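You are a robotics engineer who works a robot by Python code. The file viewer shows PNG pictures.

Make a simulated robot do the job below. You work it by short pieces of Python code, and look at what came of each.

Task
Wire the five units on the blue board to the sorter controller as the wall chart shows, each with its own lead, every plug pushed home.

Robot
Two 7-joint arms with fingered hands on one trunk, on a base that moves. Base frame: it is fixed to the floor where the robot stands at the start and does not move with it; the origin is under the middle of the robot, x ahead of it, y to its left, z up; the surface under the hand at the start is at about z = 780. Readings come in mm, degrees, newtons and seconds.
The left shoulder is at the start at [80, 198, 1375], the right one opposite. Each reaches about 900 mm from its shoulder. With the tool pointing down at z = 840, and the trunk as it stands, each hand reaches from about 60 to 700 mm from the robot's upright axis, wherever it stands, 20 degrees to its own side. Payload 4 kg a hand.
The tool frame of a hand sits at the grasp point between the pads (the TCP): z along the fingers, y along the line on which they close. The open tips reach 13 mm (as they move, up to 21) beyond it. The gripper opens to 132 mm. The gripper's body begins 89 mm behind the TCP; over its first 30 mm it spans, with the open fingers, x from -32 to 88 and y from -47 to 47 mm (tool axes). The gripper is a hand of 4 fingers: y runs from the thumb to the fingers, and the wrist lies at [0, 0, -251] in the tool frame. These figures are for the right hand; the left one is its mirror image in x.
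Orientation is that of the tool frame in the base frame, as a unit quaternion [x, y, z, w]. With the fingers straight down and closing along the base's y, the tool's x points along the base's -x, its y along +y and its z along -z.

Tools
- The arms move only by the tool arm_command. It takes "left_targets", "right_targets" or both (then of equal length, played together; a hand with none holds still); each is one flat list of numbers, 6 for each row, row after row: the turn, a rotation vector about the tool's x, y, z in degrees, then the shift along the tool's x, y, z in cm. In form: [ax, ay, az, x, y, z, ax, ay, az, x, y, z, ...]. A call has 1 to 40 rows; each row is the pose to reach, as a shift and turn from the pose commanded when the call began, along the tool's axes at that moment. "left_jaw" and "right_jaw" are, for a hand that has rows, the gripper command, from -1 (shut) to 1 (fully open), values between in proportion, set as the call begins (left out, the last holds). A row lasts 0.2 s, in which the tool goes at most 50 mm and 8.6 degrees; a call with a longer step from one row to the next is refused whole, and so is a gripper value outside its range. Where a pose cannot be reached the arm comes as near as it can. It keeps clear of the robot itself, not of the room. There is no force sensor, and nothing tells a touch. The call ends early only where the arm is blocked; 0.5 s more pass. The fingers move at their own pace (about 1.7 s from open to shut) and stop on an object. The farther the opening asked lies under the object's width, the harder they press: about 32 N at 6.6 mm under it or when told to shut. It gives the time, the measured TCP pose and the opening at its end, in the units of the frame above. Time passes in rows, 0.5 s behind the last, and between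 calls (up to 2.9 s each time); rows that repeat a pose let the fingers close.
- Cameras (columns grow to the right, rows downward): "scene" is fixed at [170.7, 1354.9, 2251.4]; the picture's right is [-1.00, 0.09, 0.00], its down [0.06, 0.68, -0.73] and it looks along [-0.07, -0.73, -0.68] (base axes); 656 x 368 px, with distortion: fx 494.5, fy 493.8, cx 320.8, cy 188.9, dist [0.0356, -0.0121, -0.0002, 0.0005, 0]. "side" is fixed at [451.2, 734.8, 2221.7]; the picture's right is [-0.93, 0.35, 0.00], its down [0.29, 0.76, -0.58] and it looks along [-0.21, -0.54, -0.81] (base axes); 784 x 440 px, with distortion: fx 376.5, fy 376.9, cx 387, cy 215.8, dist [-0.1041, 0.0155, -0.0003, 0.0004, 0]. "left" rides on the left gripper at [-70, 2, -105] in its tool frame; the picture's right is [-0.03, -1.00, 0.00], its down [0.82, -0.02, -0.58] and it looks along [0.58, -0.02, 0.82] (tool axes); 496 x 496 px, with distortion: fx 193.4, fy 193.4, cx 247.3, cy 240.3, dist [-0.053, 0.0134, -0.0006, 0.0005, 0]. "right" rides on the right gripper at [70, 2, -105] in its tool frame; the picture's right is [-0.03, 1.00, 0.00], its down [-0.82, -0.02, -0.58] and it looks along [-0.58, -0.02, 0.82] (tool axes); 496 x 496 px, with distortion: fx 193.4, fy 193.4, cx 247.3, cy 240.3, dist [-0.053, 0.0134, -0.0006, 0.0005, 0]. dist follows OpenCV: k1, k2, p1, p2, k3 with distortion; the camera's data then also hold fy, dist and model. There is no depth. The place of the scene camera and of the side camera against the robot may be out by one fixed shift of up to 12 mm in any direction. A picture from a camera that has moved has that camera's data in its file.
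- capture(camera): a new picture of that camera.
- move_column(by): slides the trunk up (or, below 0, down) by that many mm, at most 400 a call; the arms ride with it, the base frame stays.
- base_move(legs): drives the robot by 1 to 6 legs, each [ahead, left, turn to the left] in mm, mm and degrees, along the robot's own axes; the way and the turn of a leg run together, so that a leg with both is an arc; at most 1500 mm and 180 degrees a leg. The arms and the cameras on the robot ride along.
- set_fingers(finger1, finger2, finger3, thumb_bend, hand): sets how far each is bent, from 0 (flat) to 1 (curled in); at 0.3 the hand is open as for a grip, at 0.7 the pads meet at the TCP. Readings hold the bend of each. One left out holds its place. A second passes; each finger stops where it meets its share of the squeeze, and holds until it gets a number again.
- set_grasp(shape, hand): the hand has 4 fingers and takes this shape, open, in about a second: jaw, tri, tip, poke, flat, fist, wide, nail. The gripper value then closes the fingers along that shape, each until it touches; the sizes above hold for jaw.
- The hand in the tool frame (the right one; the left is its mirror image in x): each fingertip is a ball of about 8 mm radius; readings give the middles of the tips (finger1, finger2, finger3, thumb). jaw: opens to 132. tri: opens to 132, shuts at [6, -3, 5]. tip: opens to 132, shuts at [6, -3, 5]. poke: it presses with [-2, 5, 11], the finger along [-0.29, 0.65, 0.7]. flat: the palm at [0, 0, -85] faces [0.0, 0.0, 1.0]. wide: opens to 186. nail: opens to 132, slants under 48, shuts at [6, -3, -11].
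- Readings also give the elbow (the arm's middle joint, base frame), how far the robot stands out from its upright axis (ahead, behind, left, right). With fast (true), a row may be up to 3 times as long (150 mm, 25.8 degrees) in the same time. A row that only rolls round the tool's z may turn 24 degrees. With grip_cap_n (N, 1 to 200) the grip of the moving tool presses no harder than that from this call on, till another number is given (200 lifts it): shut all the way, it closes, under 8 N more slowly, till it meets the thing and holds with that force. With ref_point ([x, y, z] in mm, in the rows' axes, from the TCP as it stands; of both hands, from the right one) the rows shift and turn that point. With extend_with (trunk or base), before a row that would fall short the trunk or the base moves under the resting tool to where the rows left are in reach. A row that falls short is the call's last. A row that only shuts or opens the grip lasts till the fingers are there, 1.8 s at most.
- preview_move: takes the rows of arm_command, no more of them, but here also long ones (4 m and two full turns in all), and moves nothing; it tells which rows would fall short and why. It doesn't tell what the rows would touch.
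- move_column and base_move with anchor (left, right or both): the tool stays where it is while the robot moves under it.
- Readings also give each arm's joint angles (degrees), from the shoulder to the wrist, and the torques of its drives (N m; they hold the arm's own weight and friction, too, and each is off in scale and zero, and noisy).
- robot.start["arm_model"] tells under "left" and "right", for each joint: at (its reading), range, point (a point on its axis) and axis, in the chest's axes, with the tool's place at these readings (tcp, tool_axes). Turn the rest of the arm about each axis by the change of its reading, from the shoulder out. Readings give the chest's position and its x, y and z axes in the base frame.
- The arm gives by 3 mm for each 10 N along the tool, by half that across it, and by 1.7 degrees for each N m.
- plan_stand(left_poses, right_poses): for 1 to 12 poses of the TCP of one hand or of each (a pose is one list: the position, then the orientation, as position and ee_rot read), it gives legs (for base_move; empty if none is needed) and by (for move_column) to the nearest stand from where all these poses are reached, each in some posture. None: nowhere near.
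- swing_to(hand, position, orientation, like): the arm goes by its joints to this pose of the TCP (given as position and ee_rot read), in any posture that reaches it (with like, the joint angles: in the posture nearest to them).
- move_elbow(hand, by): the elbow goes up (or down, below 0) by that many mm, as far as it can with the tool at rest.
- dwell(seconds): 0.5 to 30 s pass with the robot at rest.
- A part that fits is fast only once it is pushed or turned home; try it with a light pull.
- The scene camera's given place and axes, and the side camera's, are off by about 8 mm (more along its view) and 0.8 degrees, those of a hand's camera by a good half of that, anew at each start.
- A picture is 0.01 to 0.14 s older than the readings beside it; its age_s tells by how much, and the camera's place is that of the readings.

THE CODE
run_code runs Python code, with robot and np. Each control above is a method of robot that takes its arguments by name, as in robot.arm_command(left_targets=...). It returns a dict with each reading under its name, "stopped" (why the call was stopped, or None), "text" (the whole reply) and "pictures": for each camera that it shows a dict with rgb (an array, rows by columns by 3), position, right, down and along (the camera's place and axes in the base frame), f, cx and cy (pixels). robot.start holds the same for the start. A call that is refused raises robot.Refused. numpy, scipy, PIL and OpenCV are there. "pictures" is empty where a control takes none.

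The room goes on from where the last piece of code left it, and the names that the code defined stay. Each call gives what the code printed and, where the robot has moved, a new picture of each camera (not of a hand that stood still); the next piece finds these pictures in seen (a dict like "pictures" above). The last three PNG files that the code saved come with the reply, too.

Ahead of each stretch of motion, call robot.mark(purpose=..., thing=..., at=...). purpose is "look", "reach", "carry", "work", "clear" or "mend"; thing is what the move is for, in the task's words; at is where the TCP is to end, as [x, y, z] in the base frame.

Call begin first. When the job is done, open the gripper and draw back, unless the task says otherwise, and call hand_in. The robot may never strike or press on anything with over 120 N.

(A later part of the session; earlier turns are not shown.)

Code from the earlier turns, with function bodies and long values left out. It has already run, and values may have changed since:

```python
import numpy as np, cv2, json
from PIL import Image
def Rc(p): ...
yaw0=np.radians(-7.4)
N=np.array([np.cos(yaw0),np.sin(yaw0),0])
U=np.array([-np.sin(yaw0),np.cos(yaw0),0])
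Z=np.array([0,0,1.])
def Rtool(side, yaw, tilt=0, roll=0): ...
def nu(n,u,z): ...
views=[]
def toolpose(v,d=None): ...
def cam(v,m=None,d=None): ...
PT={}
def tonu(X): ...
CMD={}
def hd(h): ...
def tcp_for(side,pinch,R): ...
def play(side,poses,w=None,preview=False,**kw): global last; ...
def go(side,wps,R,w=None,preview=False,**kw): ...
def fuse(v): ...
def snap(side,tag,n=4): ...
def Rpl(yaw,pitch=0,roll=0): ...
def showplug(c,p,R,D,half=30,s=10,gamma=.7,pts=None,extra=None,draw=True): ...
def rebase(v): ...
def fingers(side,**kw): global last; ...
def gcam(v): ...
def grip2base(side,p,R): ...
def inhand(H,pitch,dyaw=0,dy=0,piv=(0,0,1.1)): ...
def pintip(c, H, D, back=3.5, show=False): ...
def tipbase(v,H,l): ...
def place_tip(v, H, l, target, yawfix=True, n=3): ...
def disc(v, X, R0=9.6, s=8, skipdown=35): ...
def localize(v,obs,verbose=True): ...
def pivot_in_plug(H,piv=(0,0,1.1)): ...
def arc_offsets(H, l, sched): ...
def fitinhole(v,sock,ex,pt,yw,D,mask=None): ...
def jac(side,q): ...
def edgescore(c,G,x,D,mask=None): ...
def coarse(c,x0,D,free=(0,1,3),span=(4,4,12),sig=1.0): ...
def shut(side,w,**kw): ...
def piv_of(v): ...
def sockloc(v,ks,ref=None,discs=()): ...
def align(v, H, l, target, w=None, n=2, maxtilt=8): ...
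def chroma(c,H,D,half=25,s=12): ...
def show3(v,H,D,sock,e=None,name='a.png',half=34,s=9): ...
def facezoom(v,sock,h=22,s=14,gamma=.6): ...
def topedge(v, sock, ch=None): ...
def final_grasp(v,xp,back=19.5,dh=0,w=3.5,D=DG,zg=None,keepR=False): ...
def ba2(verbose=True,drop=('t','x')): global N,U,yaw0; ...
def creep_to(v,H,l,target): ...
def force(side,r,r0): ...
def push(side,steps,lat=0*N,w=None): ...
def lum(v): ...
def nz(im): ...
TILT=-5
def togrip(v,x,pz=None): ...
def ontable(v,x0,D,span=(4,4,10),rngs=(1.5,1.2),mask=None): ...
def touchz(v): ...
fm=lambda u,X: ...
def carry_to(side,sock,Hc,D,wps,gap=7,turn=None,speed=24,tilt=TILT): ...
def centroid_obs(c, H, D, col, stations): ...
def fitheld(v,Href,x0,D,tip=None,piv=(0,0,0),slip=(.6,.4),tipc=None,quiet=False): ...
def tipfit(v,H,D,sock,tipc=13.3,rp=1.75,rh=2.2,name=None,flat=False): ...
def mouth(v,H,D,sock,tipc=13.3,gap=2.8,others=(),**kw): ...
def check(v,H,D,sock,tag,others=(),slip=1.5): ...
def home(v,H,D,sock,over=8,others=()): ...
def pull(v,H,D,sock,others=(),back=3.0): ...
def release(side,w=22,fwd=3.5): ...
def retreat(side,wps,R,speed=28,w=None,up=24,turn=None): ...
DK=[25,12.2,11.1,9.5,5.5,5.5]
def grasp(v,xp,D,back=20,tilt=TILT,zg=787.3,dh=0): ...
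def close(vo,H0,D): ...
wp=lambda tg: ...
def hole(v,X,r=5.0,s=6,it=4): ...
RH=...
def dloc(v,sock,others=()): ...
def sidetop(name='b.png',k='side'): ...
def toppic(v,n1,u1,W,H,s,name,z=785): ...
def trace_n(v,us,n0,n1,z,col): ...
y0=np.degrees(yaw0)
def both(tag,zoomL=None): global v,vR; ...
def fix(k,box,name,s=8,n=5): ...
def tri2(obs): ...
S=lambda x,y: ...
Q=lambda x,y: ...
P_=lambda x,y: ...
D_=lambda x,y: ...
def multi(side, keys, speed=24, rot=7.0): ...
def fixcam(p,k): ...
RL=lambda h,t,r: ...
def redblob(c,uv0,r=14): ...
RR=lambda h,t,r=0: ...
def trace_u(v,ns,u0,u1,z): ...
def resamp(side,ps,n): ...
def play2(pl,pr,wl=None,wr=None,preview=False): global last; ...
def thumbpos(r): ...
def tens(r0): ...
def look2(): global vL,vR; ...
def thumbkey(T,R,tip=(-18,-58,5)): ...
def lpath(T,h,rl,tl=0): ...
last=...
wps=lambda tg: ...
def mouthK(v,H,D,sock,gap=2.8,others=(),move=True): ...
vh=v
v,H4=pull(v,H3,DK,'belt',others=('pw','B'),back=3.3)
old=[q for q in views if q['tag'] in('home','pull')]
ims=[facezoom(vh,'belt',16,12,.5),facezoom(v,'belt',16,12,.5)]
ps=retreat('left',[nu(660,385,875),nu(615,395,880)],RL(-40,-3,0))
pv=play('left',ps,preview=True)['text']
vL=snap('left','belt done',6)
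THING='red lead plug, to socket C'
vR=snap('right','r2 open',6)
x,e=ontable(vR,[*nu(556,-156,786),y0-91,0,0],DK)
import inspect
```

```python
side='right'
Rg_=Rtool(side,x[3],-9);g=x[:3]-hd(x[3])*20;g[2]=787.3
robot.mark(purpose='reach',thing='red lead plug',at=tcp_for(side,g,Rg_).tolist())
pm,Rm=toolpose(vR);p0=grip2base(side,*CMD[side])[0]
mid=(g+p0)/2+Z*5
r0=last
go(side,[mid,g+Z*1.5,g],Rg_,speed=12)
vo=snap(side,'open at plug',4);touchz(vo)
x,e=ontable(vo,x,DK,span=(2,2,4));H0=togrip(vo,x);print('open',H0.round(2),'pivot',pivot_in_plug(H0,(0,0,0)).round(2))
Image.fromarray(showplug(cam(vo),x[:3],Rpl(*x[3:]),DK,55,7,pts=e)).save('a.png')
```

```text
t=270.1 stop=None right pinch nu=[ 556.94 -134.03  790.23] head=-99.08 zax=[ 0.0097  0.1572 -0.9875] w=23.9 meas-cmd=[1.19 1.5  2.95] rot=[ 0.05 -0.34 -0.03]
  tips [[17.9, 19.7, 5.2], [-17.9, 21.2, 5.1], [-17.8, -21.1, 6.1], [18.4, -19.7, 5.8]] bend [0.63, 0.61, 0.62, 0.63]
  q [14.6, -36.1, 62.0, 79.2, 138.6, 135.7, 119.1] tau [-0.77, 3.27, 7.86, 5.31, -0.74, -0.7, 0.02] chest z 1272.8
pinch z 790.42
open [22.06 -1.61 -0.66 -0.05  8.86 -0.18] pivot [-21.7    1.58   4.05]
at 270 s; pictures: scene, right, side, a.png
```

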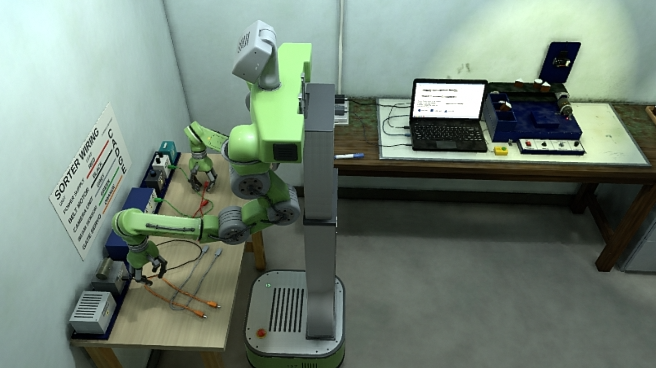

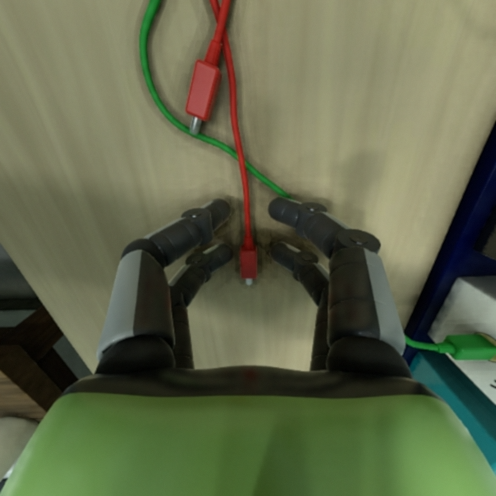

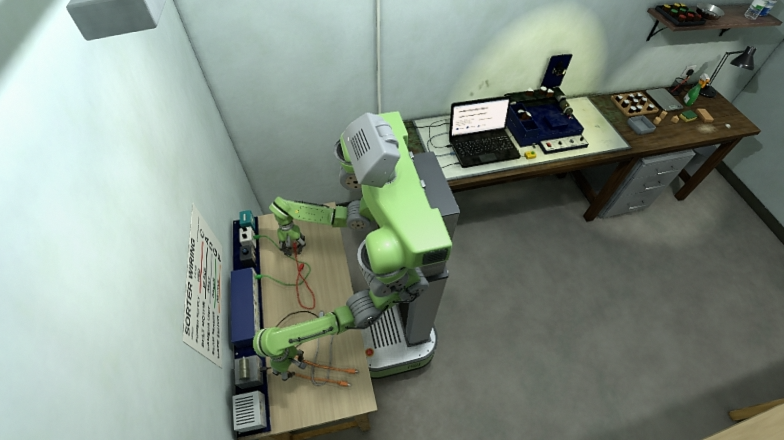

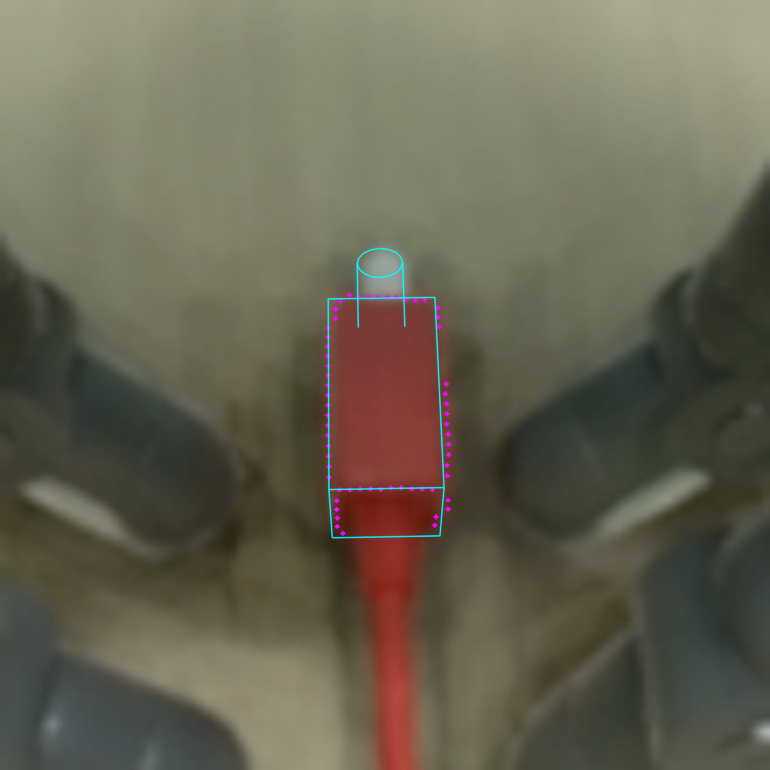

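```python
for v in (views.values() if isinstance(views,dict) else views):
    if 'open' in v['tag'] or 'closed' in v['tag']:
        pg,Rg=grip2base(v['side'],v['tcp'],v['R']);print(v['side'],v['tag'],tonu(pg).round(1),'tilt',np.degrees(np.arcsin(Rg[2,0])).round(1), None if v.get('cmd') is None else tonu(grip2base(v['side'],*v['cmd'])[0]).round(1))
```

```text
right g2 closed [610.6  -6.8 788.9] tilt -0.0 [610.8  -6.  787.1]
right open at plug [685.8 -26.5 790.4] tilt 0.3 [685.3 -26.6 789.6]
right g1 closed [684.9 -26.6 789.5] tilt 0.1 [685.3 -27.2 788.4]
right g1 closed 2 [ 669.5 -196.4  789.9] tilt -4.5 [ 668.4 -196.2  786.2]
left open at plug [584.2  83.  790.3] tilt -6.7 [585.2  84.  787.3]
left closed [584.8  83.4 788.2] tilt -7.0 [585.2  84.  787.3]
right open at plug [645.5  99.6 789.7] tilt -8.7 [643.   97.9 787.3]
right closed [644.6 100.1 789.1] tilt -8.7 [643.   97.9 787.3]
right r2 open [ 559.7 -117.5  790.2] tilt -17.2 [ 557.  -118.   787.2]
left open at plug [580.5 289.1 789.8] tilt -6.9 [580.2 289.  787.3]
left closed [579.9 288.4 788.7] tilt -6.9 [580.2 289.  787.3]
right r2 open [ 558.1 -117.3  790.2] tilt -17.0 [ 557.  -118.   787.2]
right open at plug [ 557.4 -134.5  790.4] tilt -9.1 [ 555.7 -135.5  787.3]
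at 270 s; pictures: none, as the robot has not moved
```

```python
p,R=CMD[side]
d=hd(x[3])*1.7+np.cross(Z,hd(x[3]))*(-0.8)
CMD[side]=(p,R)
play(side,[(p+d,R)]*7,w=0)
v=snap(side,'closed',4)
l=pivot_in_plug(H0,(0,0,0));l[0]+=(toolpose(v)[0]-toolpose(vo)[0])@hd(x[3])
Hs=H0.copy();Hs[3]=0;Hs[:3]=-Rpl(*Hs[3:])@[l[0],0,l[2]]
Hs[2]-=grip2base(side,*toolpose(v))[0][2]-grip2base(side,vo['tcp'],vo['R'])[0][2]
Hc,e=fitheld(v,Hs,Hs,DK,slip=(1.5,.4))
Image.fromarray(showplug(gcam(v),Hc[:3],Rpl(*Hc[3:]),DK,55,7,pts=e)).save('b.png')
```

```text
t=271.6 stop=None right pinch nu=[ 555.15 -136.9   788.16] head=-99.25 zax=[ 0.0086  0.1557 -0.9878] w=2.7 meas-cmd=[0.3  0.32 0.85] rot=[-0.04 -0.25 -0.18]
  tips [[18.5, 5.2, 4.4], [-18.2, 12.1, 3.4], [-17.4, -10.0, 3.7], [17.8, -3.6, 3.1]] bend [0.71, 0.68, 0.69, 0.73]
  q [14.9, -36.2, 61.9, 79.3, 138.5, 135.5, 118.8] tau [-0.84, 4.56, 8.35, 5.28, -0.01, -0.16, 0.05] chest z 1273.3
held [18.52  1.14 -0.02  0.83  7.14 -0.07] pivot [-18.39  -0.87   2.32] was [-18.75   0.01   2.32] W 13.2 nco 5 sd [0.36 0.15 0.41 0.34 1.05 0.98]
at 272 s; pictures: scene, right, side, b.png
```

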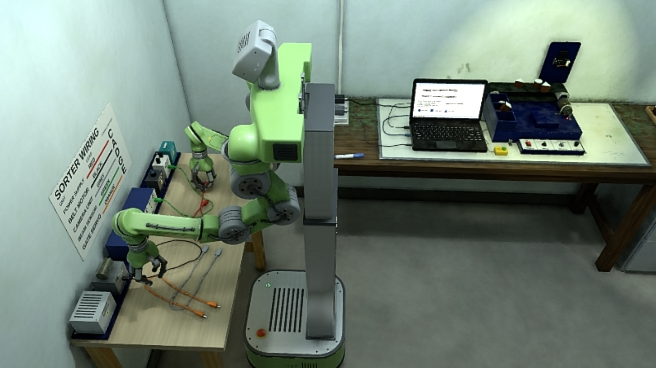

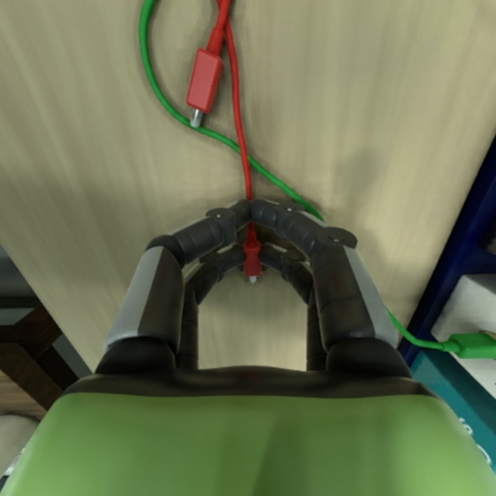

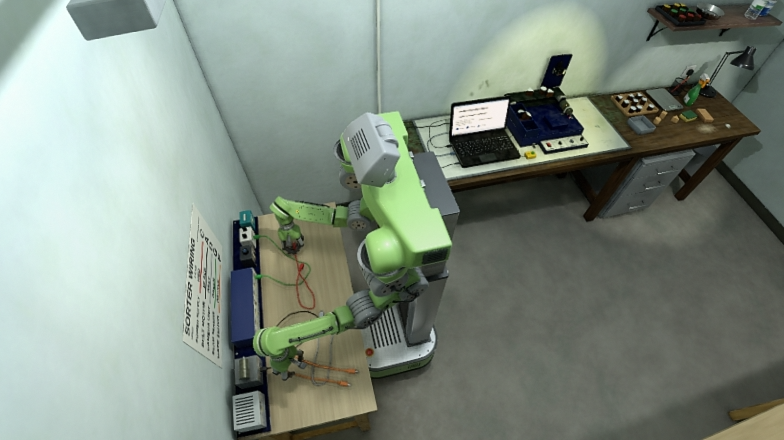

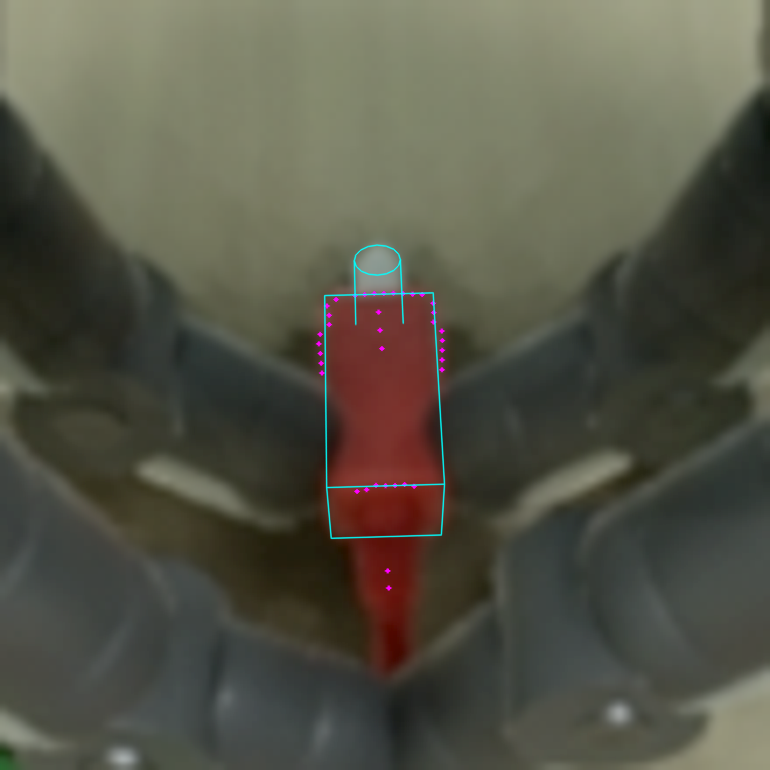

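```python
def carry_path(side,sock,Hc,D,keys,gap=8,speed=24,tilt=-7):
    R=Rtool(side,np.degrees(yaw0),tilt);Rg=R@Rtool(side,0).T
    tg=PT[sock]-N*gap-Rg@(np.array([Hc[0],0,Hc[2]])+Rpl(0,Hc[4])[:,0]*D[3])
    return multi(side,list(keys(tg,R))+[(tg,R)],speed=speed),tg,R
p0=grip2base(side,*CMD[side])[0]
keys=lambda tg,R:[(p0+Z*28,RR(-91,-9)),(nu(600,-120,850),RR(-70,-8)),(nu(636,-30,856),RR(-30,-7)),(nu(640,120,852),RR(-3,-7)),(tg-N*28+Z*4,R)]
pp,tg,Rt=carry_path(side,'C',Hc,DK,keys,speed=26)
print(len(pp),tonu(tg));print(play(side,pp,preview=True)['text'])
```

```text
22 [689.41716393 161.83701391 831.4028037 ]
every row is in reach
right fingertips at the last pose, as now bent (base frame): [[671.0, 77.0, 838.0], [708.0, 79.0, 834.0], [705.0, 58.0, 834.0], [670.0, 68.0, 839.0]]
at 272 s; pictures: scene, side
```

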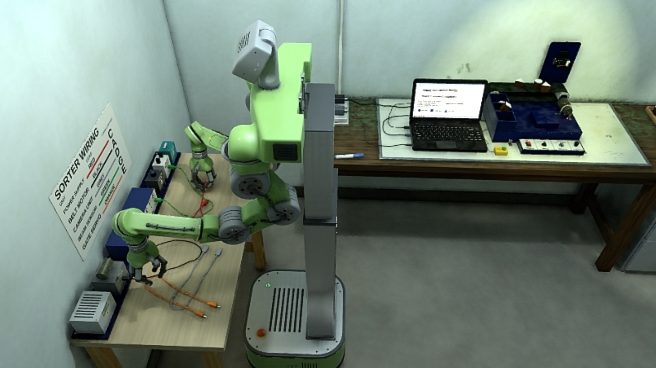

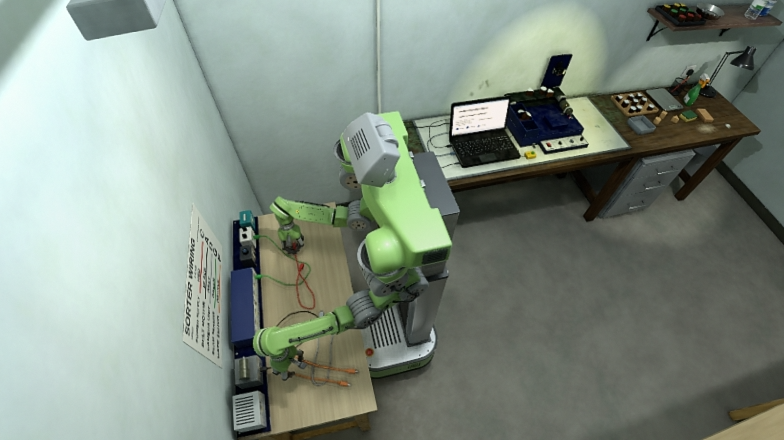

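```python
robot.mark(purpose='carry',thing=THING,at=tcp_for(side,tg,Rt).tolist())
r0=last
play(side,pp)
v=snap(side,'C near',5);dloc(v,'C',('B','D'))
H,e=fitheld(v,Hc,Hc,DK,slip=(1.0,.4))
print('tip-sock',tonu(tipbase(v,H,9.5)-PT['C']).round(2))
show3(v,H,DK,'C',e)
```

```text
t=277.0 stop=None right pinch nu=[691.89 160.83 832.57] head=-7.92 zax=[-0.1202  0.0021 -0.9928] w=2.7 meas-cmd=[ 2.46 -0.95  1.14] rot=[ 0.1  -0.1  -0.23]
  tips [[18.5, 5.2, 4.4], [-18.2, 12.1, 3.4], [-17.5, -9.6, 5.0], [17.8, -3.6, 3.1]] bend [0.71, 0.68, 0.69, 0.73]
  q [-27.8, 12.0, 54.2, 33.2, 134.3, 133.3, 70.0] tau [-0.86, 15.0, 12.97, 7.17, -0.05, 0.04, 0.07] chest z 1275.4
loc [ 0.85  0.25 -3.7 ] {'B': [-8.64, -0.05], 'D': [5.95, -0.67], 'C': [0.06, 1.13]}
disc r 9.48 n 36
held [18.6   0.49  0.38  0.19  8.32 -0.18] pivot [-18.47  -0.43   2.32] was [-18.39  -0.87   2.32] W 12.1 nco 5 sd [0.48 0.14 0.68 0.33 2.21 0.97]
tip-sock [-4.46 -0.38 -1.7 ]
at 277 s; pictures: scene, right, side, a.png
```

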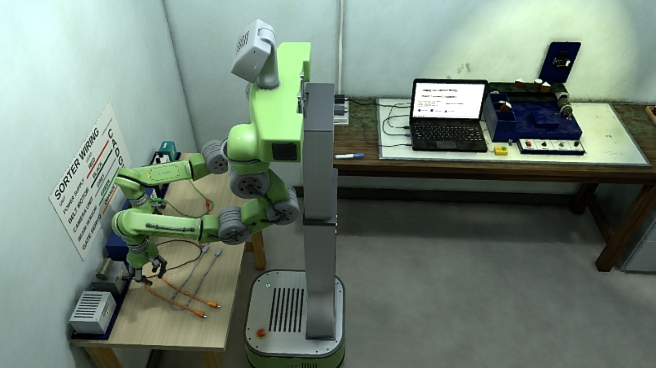

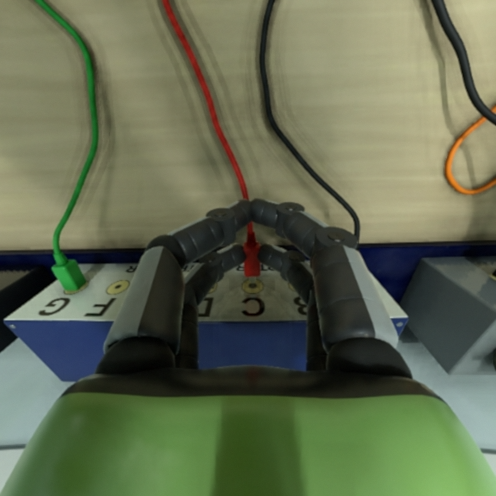

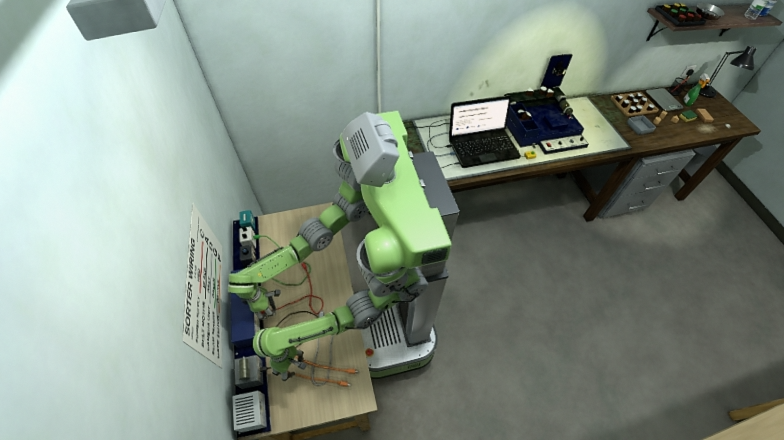

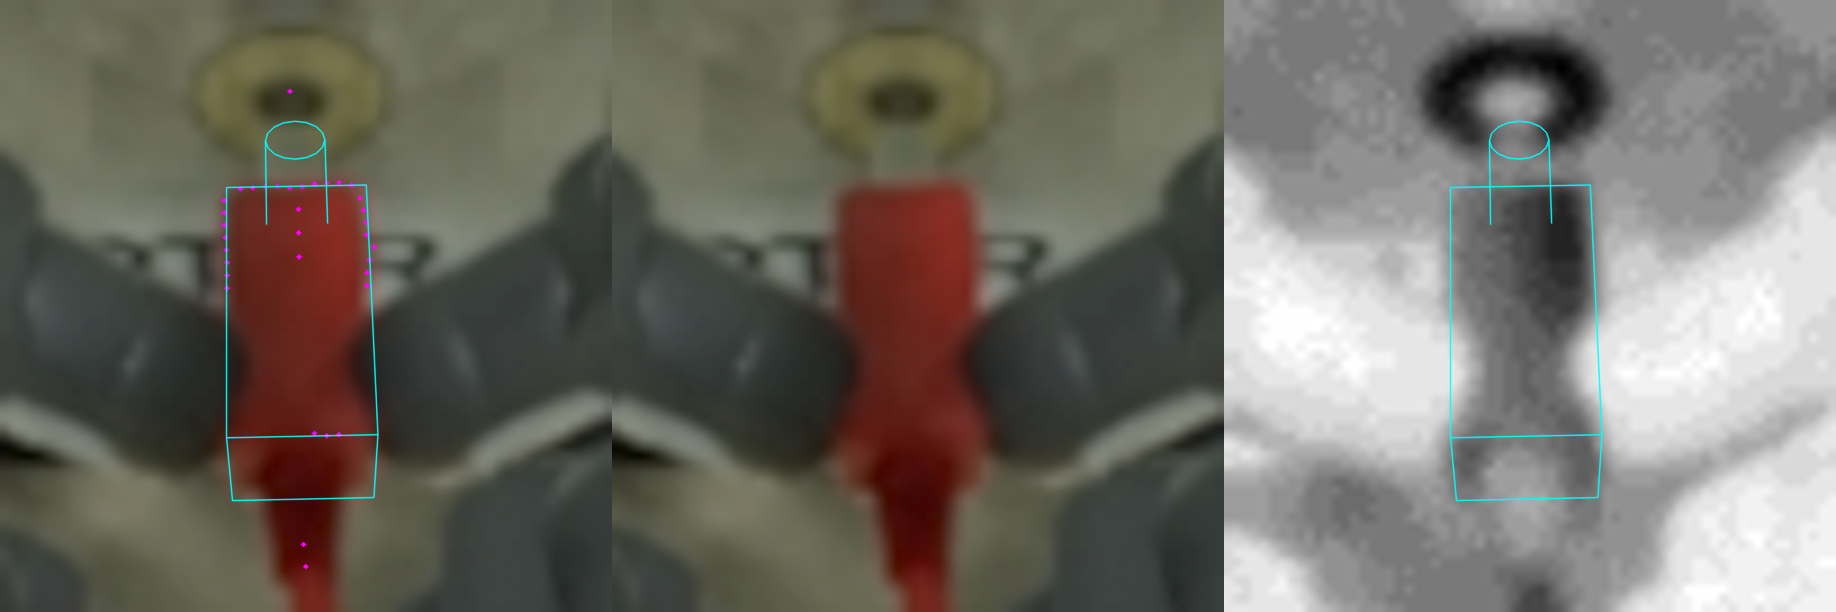

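```python
print(RH)
v.pop('d',None);fuse(v)
dloc(v,'C',('F',))
H,e=fitheld(v,Hc,Hc,DK,slip=(1.0,.4))
print('tip-sock',tonu(tipbase(v,H,9.5)-PT['C']).round(2))
show3(v,H,DK,'C',e)
```

```text
{'A': 6, 'B': 6, 'C': 6, 'D': 8, 'E': 5, 'F': 5, 'G': 5, 'cam': 8, 'beam': 5, 'servo': 5, 'belt': 6, 'pw': 6}
loc [-0.79  0.19 -0.29] {'F': [-0.07, -0.03], 'C': [0.11, -0.12]}
disc r 9.48 n 36
held [18.6   0.49  0.38  0.19  8.32 -0.18] pivot [-18.47  -0.43   2.32] was [-18.39  -0.87   2.32] W 12.1 nco 5 sd [0.48 0.14 0.68 0.33 2.21 0.97]
tip-sock [-6.09 -0.43  1.72]
at 277 s; pictures: a.png
```

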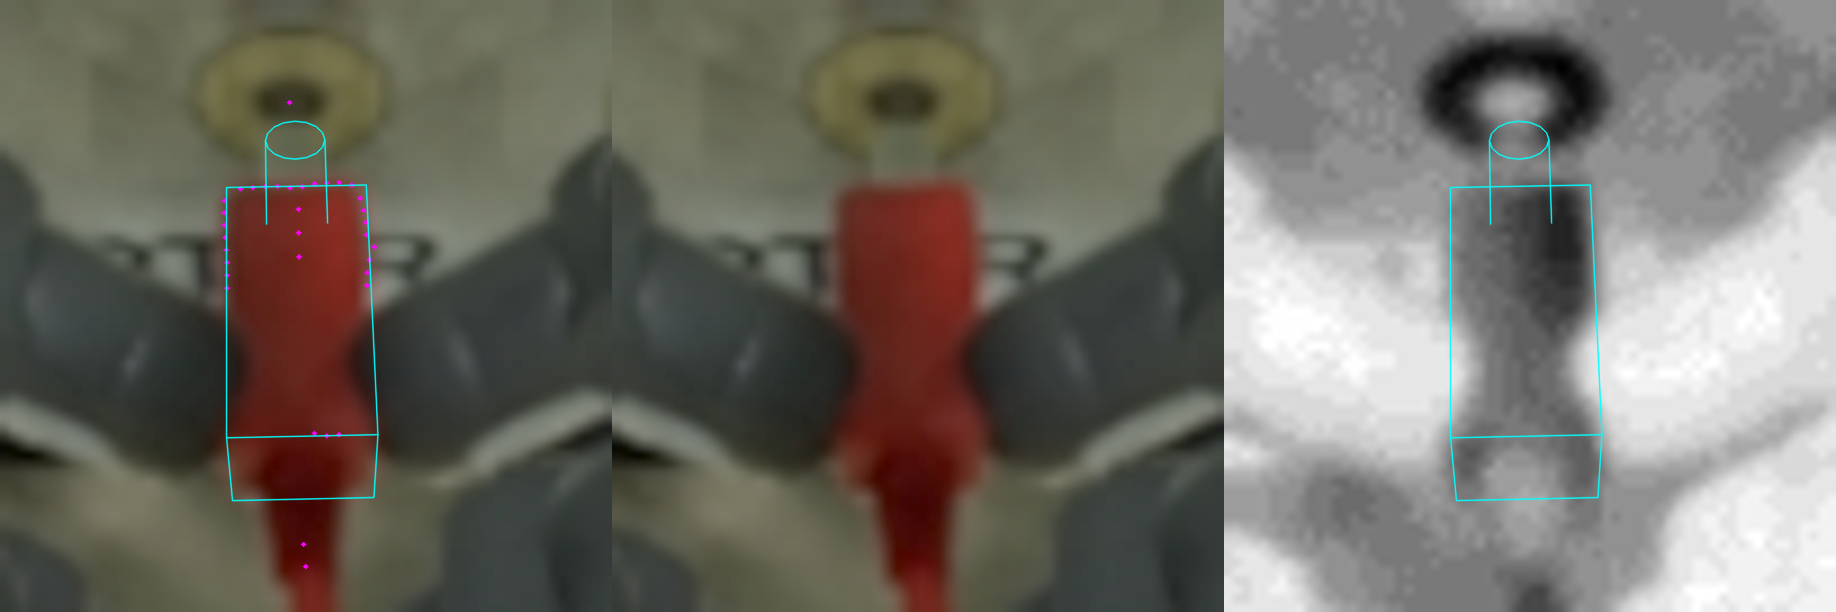

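```python
Hm=(H+Hc)/2;Hm[1]=H[1];Hm[3]=H[3]
v,H1=mouthK(v,Hm,DK,'C',gap=2.5,others=('F',))
```

```text
t=277.6 stop=None right pinch nu=[694.76 161.12 831.44] head=-7.92 zax=[-0.1221  0.002  -0.9925] w=2.7 meas-cmd=[-0.09 -0.34  0.32] rot=[0.04 0.   0.03]
  tips [[18.5, 5.2, 4.4], [-18.2, 12.1, 3.4], [-17.5, -9.6, 5.0], [17.8, -3.6, 3.1]] bend [0.71, 0.68, 0.69, 0.73]
  q [-27.7, 13.1, 53.0, 32.8, 134.7, 132.7, 70.3] tau [-0.84, 14.9, 13.07, 7.04, -0.05, -0.02, 0.06] chest z 1275.4
loc [-0.66  0.1  -0.4 ] {'F': [-0.03, -0.02], 'C': [0.05, -0.12]}
disc r 9.50 n 36
tipfit px [ 0.75  0.8   0.06 -0.1   0.86] sd [0.08 0.07] rms 0.97
held [18.29  0.7   1.45  0.64 11.92  2.31] pivot [-18.2   -0.4    2.38] was [-18.42  -0.43   2.32] W 12.5 nco 5 sd [0.25 0.08 0.28 0.22 0.98 0.77]
tip-sock: rigid [-3.34 -0.17 -0.43] body [-3.25 -0.39  0.09] with tip [-3.49  0.11  1.55] seen-cmd [-0.83 -0.22 -0.42]
at 278 s; pictures: scene, right, side, c.png, a.png
```

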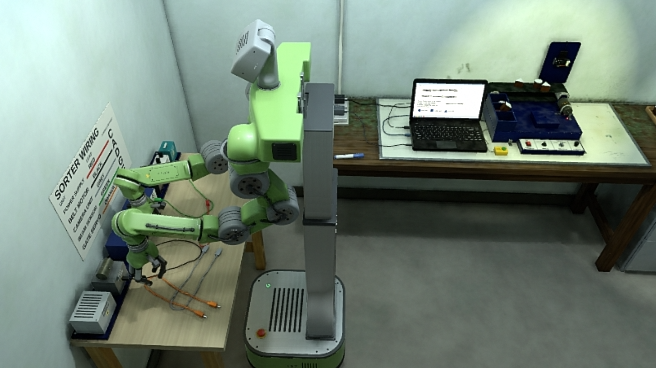

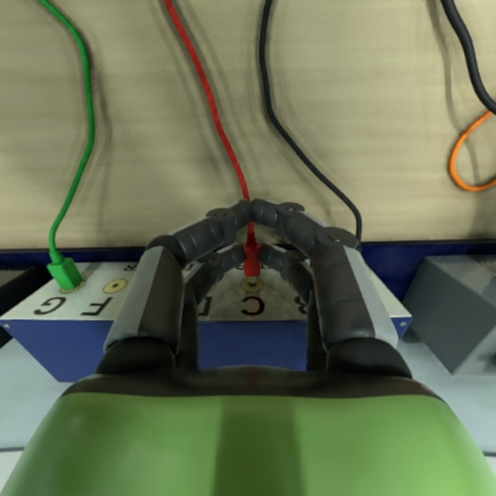

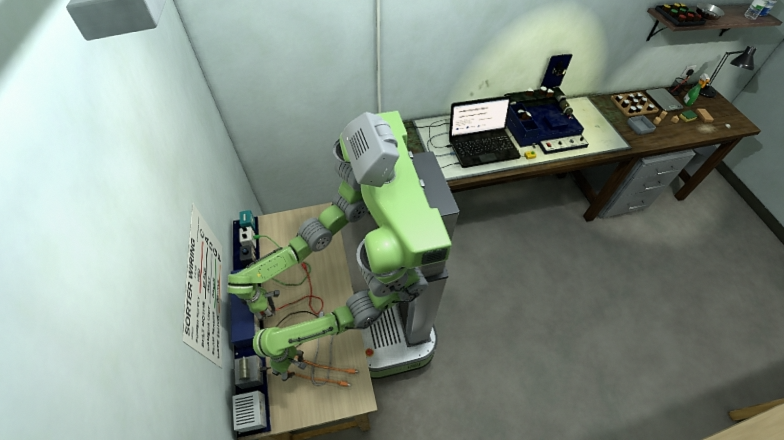

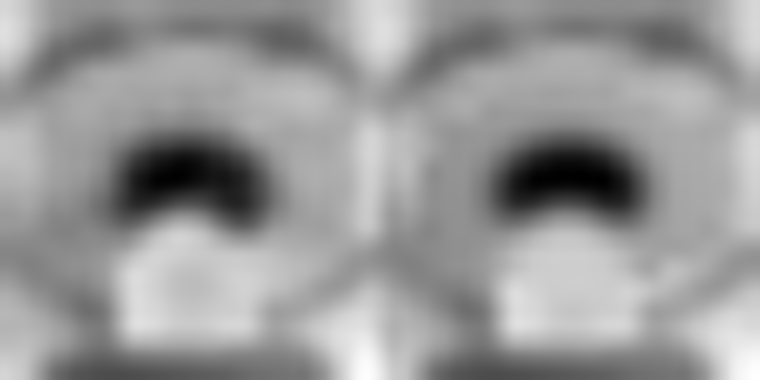

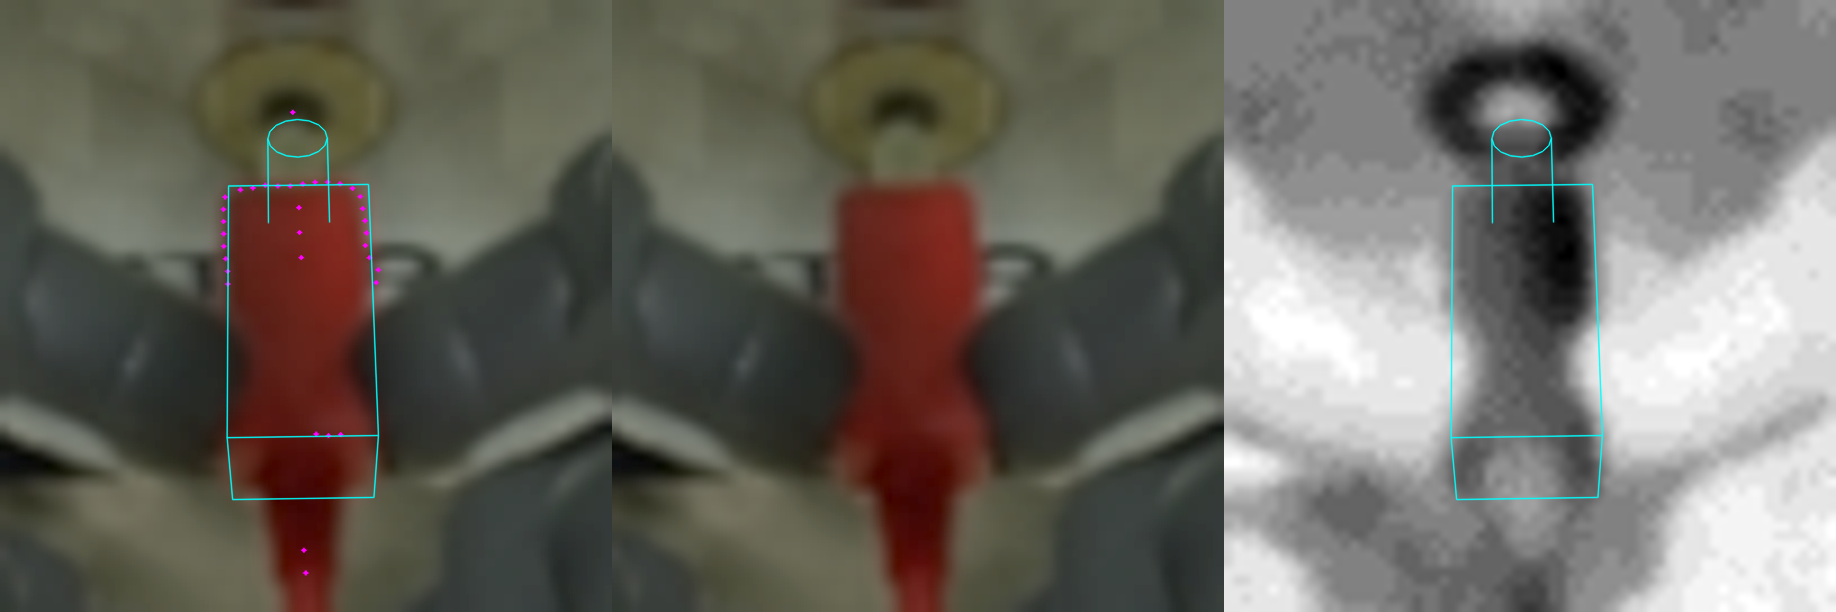

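```python
robot.mark(purpose='work',thing='push red plug into socket C',at=(CMD[side][0]+N*13).tolist())
R0_=last
push(side,(1.5,4.5,7.5),lat=U*0.1-Z*0.3)
v,H2,e=check(v,H1,DK,'C','in',('F',))
show3(v,H2,DK,'C',e)
```

```text
t=278.6 stop=None right pinch nu=[699.02 161.49 830.27] head=-7.92 zax=[-0.1261  0.0018 -0.992 ] w=2.7 meas-cmd=[-3.3  -0.06 -0.48] rot=[0.02 0.23 0.03]
  tips [[18.5, 5.2, 4.4], [-18.7, 10.6, 4.0], [-17.5, -9.6, 5.0], [17.8, -3.6, 3.1]] bend [0.71, 0.68, 0.69, 0.73]
  q [-27.5, 15.5, 51.0, 31.9, 135.3, 131.9, 70.8] tau [-0.13, 18.02, 14.0, 8.05, -0.21, -1.21, 0.03] chest z 1274.8
loc [-0.91  0.35  0.03] {'F': [-0.16, 0.05], 'C': [0.22, -0.18]}
disc r 9.43 n 36
held [17.54 -0.24  2.89 -1.44 16.86  0.35] pivot [-17.62  -0.19   2.33] was [-18.48  -0.36   2.3 ] W 12.3 nco 5 sd [0.34 0.15 0.46 0.35 1.48 0.98]
in face-sock [-8.79 -0.16  1.86] rigid [-8.02  0.4  -0.6 ] seen-cmd [-3.58  0.5  -0.41] F [ 6.6  2.6 -1.6] edge -5.0
at 279 s; pictures: scene, right, side, a.png
```

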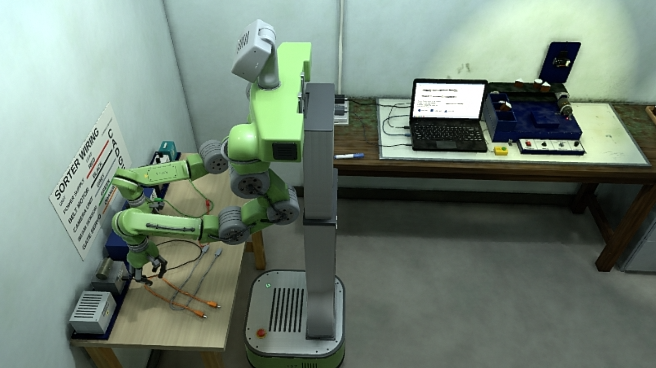

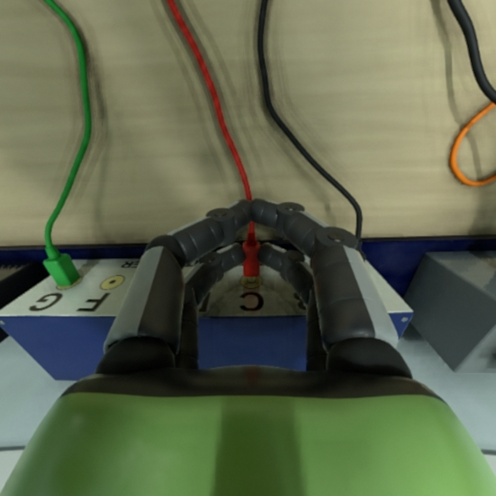

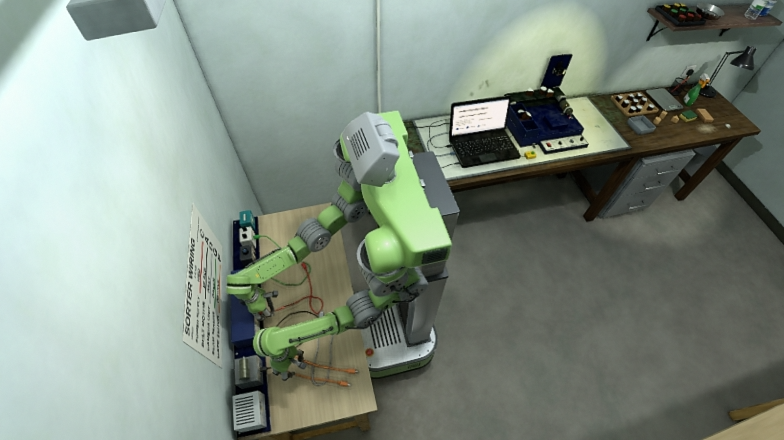

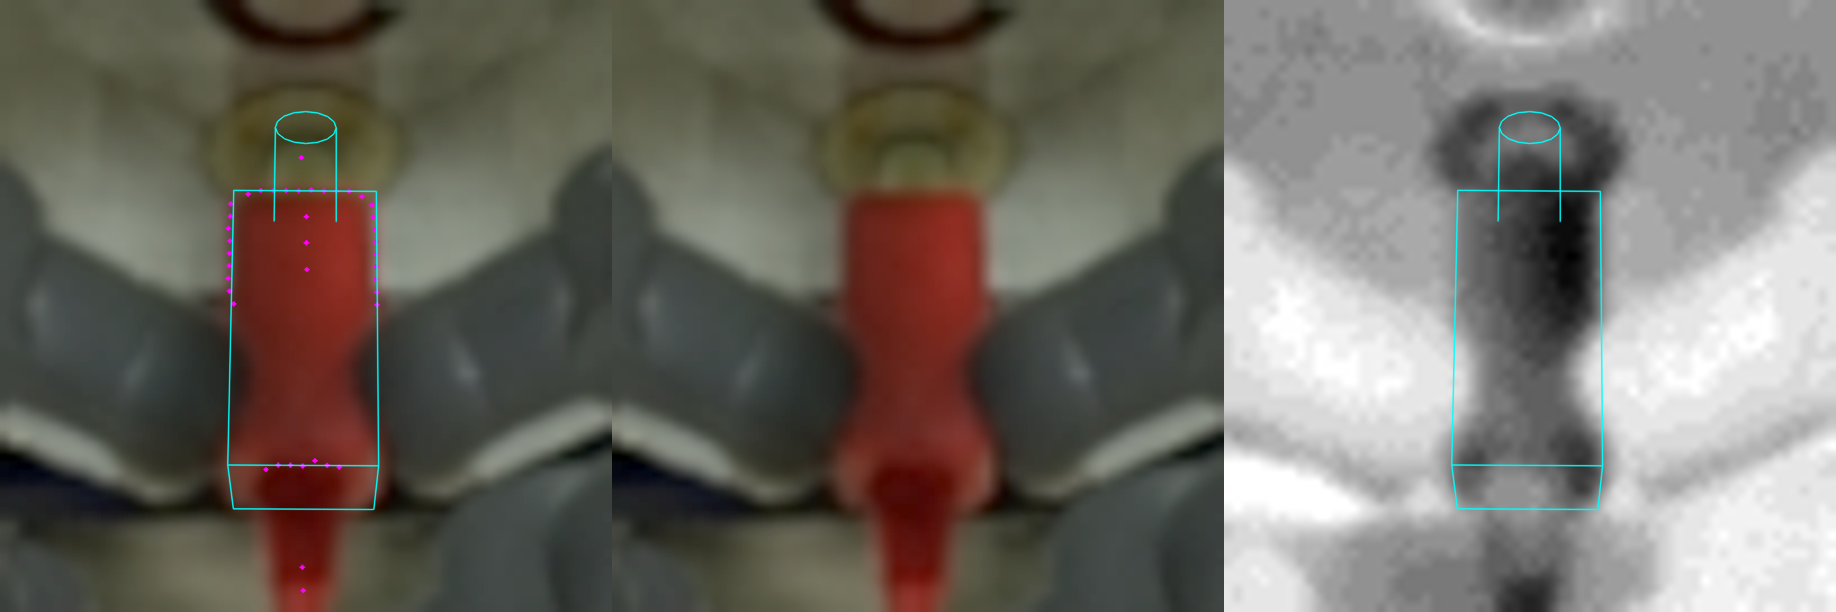

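```python
VV=list(views.values()) if isinstance(views,dict) else views
print([(i,w['side'][0],w['tag']) for i,w in enumerate(VV)][-45:])
```

```text
[(106, 'l', 'red released'), (107, 'r', 'over r2'), (108, 'l', 'red stuck'), (109, 'r', 'open at plug'), (110, 'r', 'closed'), (111, 'r', 'tension0'), (112, 'l', 'tension0'), (113, 'r', 't'), (114, 'l', 't'), (115, 'r', 't'), (116, 'l', 't'), (117, 'r', 't'), (118, 'l', 't'), (119, 'r', 't'), (120, 'r', 't'), (121, 'l', 't'), (122, 'l', 't'), (123, 'l', 't'), (124, 'l', 't'), (125, 'r', 't'), (126, 'l', 't'), (127, 'r', 't'), (128, 'l', 't'), (129, 'r', 'r2 down'), (130, 'r', 'neck'), (131, 'r', 'neck held'), (132, 'l', 't'), (133, 'r', 't'), (134, 'l', 'after free'), (135, 'r', 'r2 open'), (136, 'l', 'over k2'), (137, 'l', 'open at plug'), (138, 'l', 'closed'), (139, 'l', 'belt gap'), (140, 'l', 'belt mouth'), (141, 'l', 'in'), (142, 'l', 'home'), (143, 'l', 'pull'), (144, 'l', 'belt done'), (145, 'r', 'r2 open'), (146, 'r', 'open at plug'), (147, 'r', 'closed'), (148, 'r', 'C near'), (149, 'r', 'C mouth'), (150, 'r', 'in')]
at 279 s; pictures: none, as the robot has not moved
```

```python
idx=[i for i,w in enumerate(VV) if w['tag'] in ('A mouth','belt mouth','C mouth')];print(idx,[VV[i+1]['tag'] for i in idx])
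rowsim=[]
for i,sk in zip(idx,('A','belt','C')):
    ims=[]
    for j in (0,1,2):
        if i+j<len(VV):
            w=VV[i+j];ims.append(facezoom(w,sk,h=20,s=11));print(sk,w['tag'],'edge',round(topedge(w,sk),1),'pinch-sock',tonu(grip2base(w['side'],*toolpose(w))[0]-PT[sk]).round(2),'cmd',tonu(grip2base(w['side'],*w['cmd'])[0]-PT[sk]).round(2))
        else: ims.append(np.zeros_like(ims[0]))
    rowsim.append(np.hstack(ims))
Image.fromarray(np.vstack(rowsim)).save('a.png')
```

```text
[52, 140, 149] ['in', 'in', 'in']
A A mouth edge -8.3 pinch-sock [-31.6    0.51   2.07] cmd [-31.28   0.26   2.41]
A in edge -2.5 pinch-sock [-26.77   0.03   2.48] cmd [-24.6    0.3    2.47]
A home edge 5.6 pinch-sock [-19.32  -0.29   1.88] cmd [-11.77   0.29   2.47]
belt belt mouth edge -7.9 pinch-sock [-32.84  -0.25   3.63] cmd [-33.44  -0.12   3.49]
belt in edge -3.7 pinch-sock [-27.79   0.47   2.23] cmd [-25.94  -0.02   2.79]
belt home edge 4.7 pinch-sock [-20.17  -0.11   2.15] cmd [-13.    -0.42   3.09]
C C mouth edge -1.5 pinch-sock [-31.28  -0.6    1.54] cmd [-30.45  -0.4    1.97]
C in edge -5.0 pinch-sock [-26.55   0.18   1.2 ] cmd [-22.95  -0.3    1.67]
at 279 s; pictures: a.png
```

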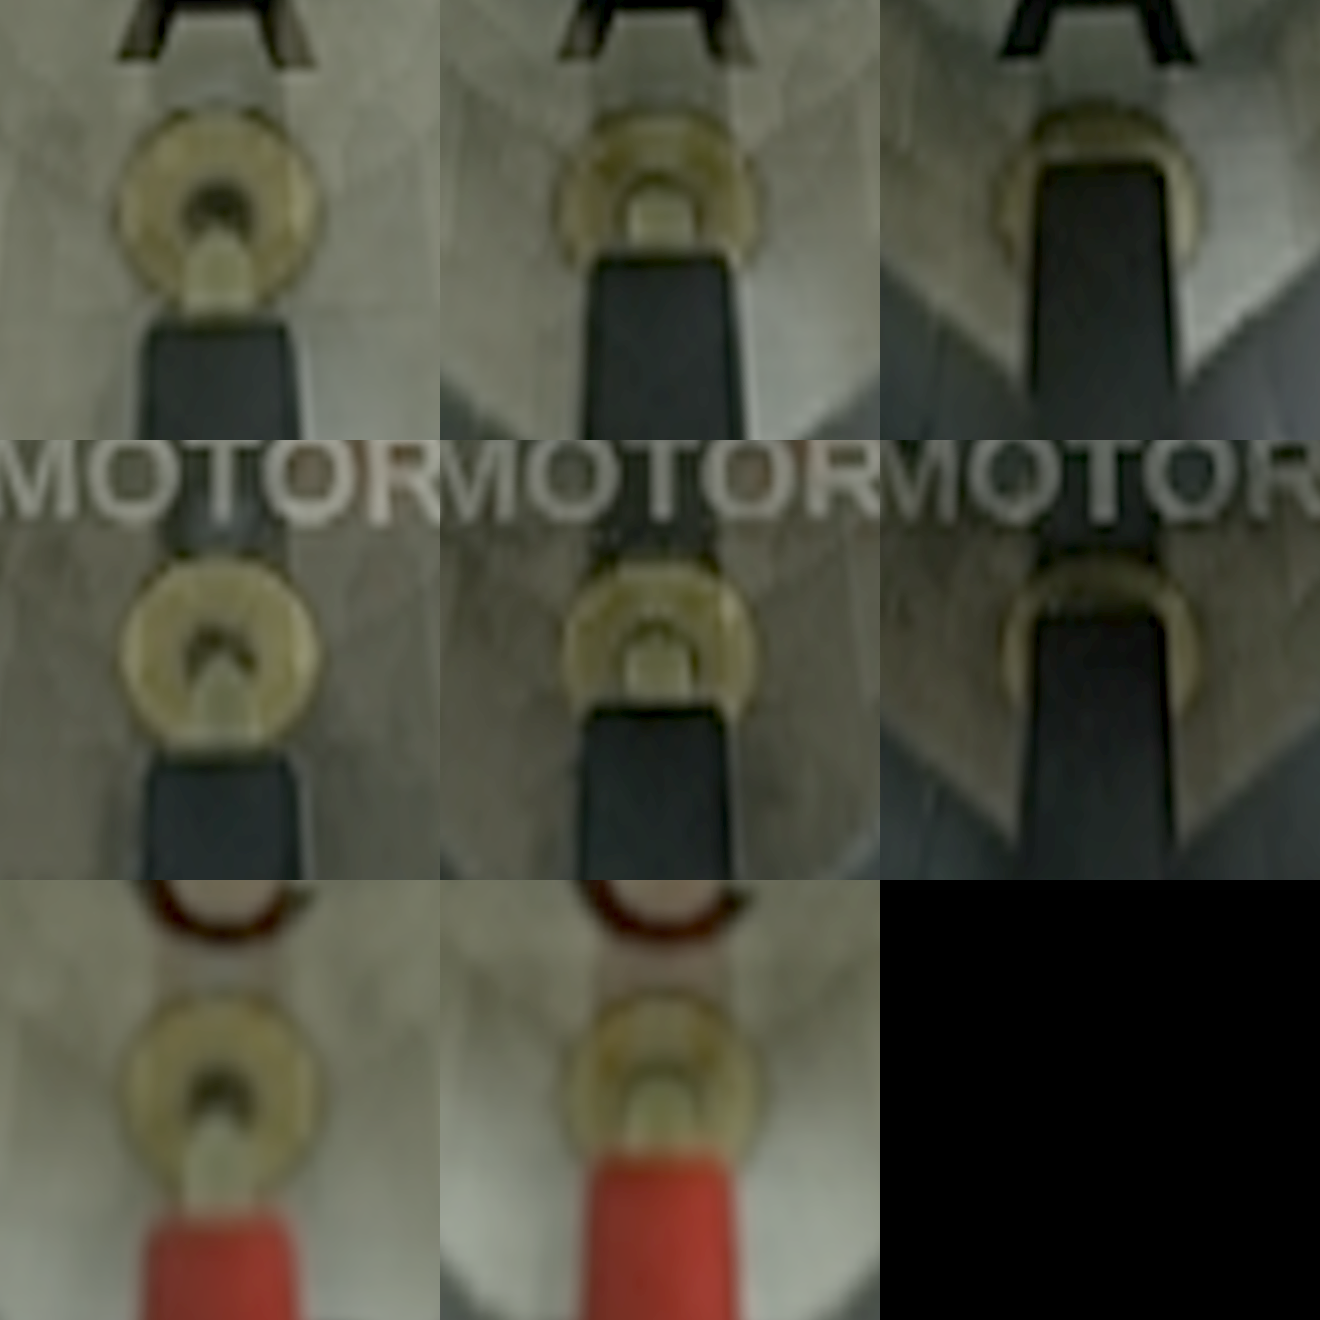

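```python
push(side,(1.5,4.5),lat=Z*0.9+U*0.2)
v,H2,e=check(v,H1,DK,'C','in2',('F',))
Image.fromarray(facezoom(v,'C',h=20,s=14)).save('b.png')
show3(v,H2,DK,'C',e)
```

```text
t=279.3 stop=None right pinch nu=[701.68 161.07 831.63] head=-8.16 zax=[-0.1282  0.0019 -0.9918] w=2.7 meas-cmd=[-5.13 -0.61  0.02] rot=[ 0.    0.35 -0.21]
  tips [[18.5, 5.2, 4.4], [-18.7, 10.6, 4.0], [-17.5, -9.6, 5.0], [17.8, -3.6, 3.1]] bend [0.71, 0.68, 0.69, 0.73]
  q [-27.3, 16.5, 50.1, 31.3, 135.6, 131.6, 70.7] tau [1.26, 20.27, 14.89, 8.9, -0.87, -2.19, 0.01] chest z 1275.5
loc [-0.48  0.73 -1.  ] {'F': [0.09, 0.1], 'C': [0.04, -0.29]}
disc r 9.34 n 36
held [18.13 -0.52  0.6  -1.93  9.25  0.16] pivot [-18.    -0.08   2.33] was [-18.48  -0.36   2.3 ] W 12.0 nco 5 sd [0.37 0.15 0.46 0.34 1.32 0.97]
in2 face-sock [-5.87 -0.23 -0.38] rigid [-5.39  0.61 -0.5 ] seen-cmd [-5.43  0.56 -1.11] F [11.1  2.  -1.5] edge 4.7
at 279 s; pictures: scene, side, b.png, a.png
```

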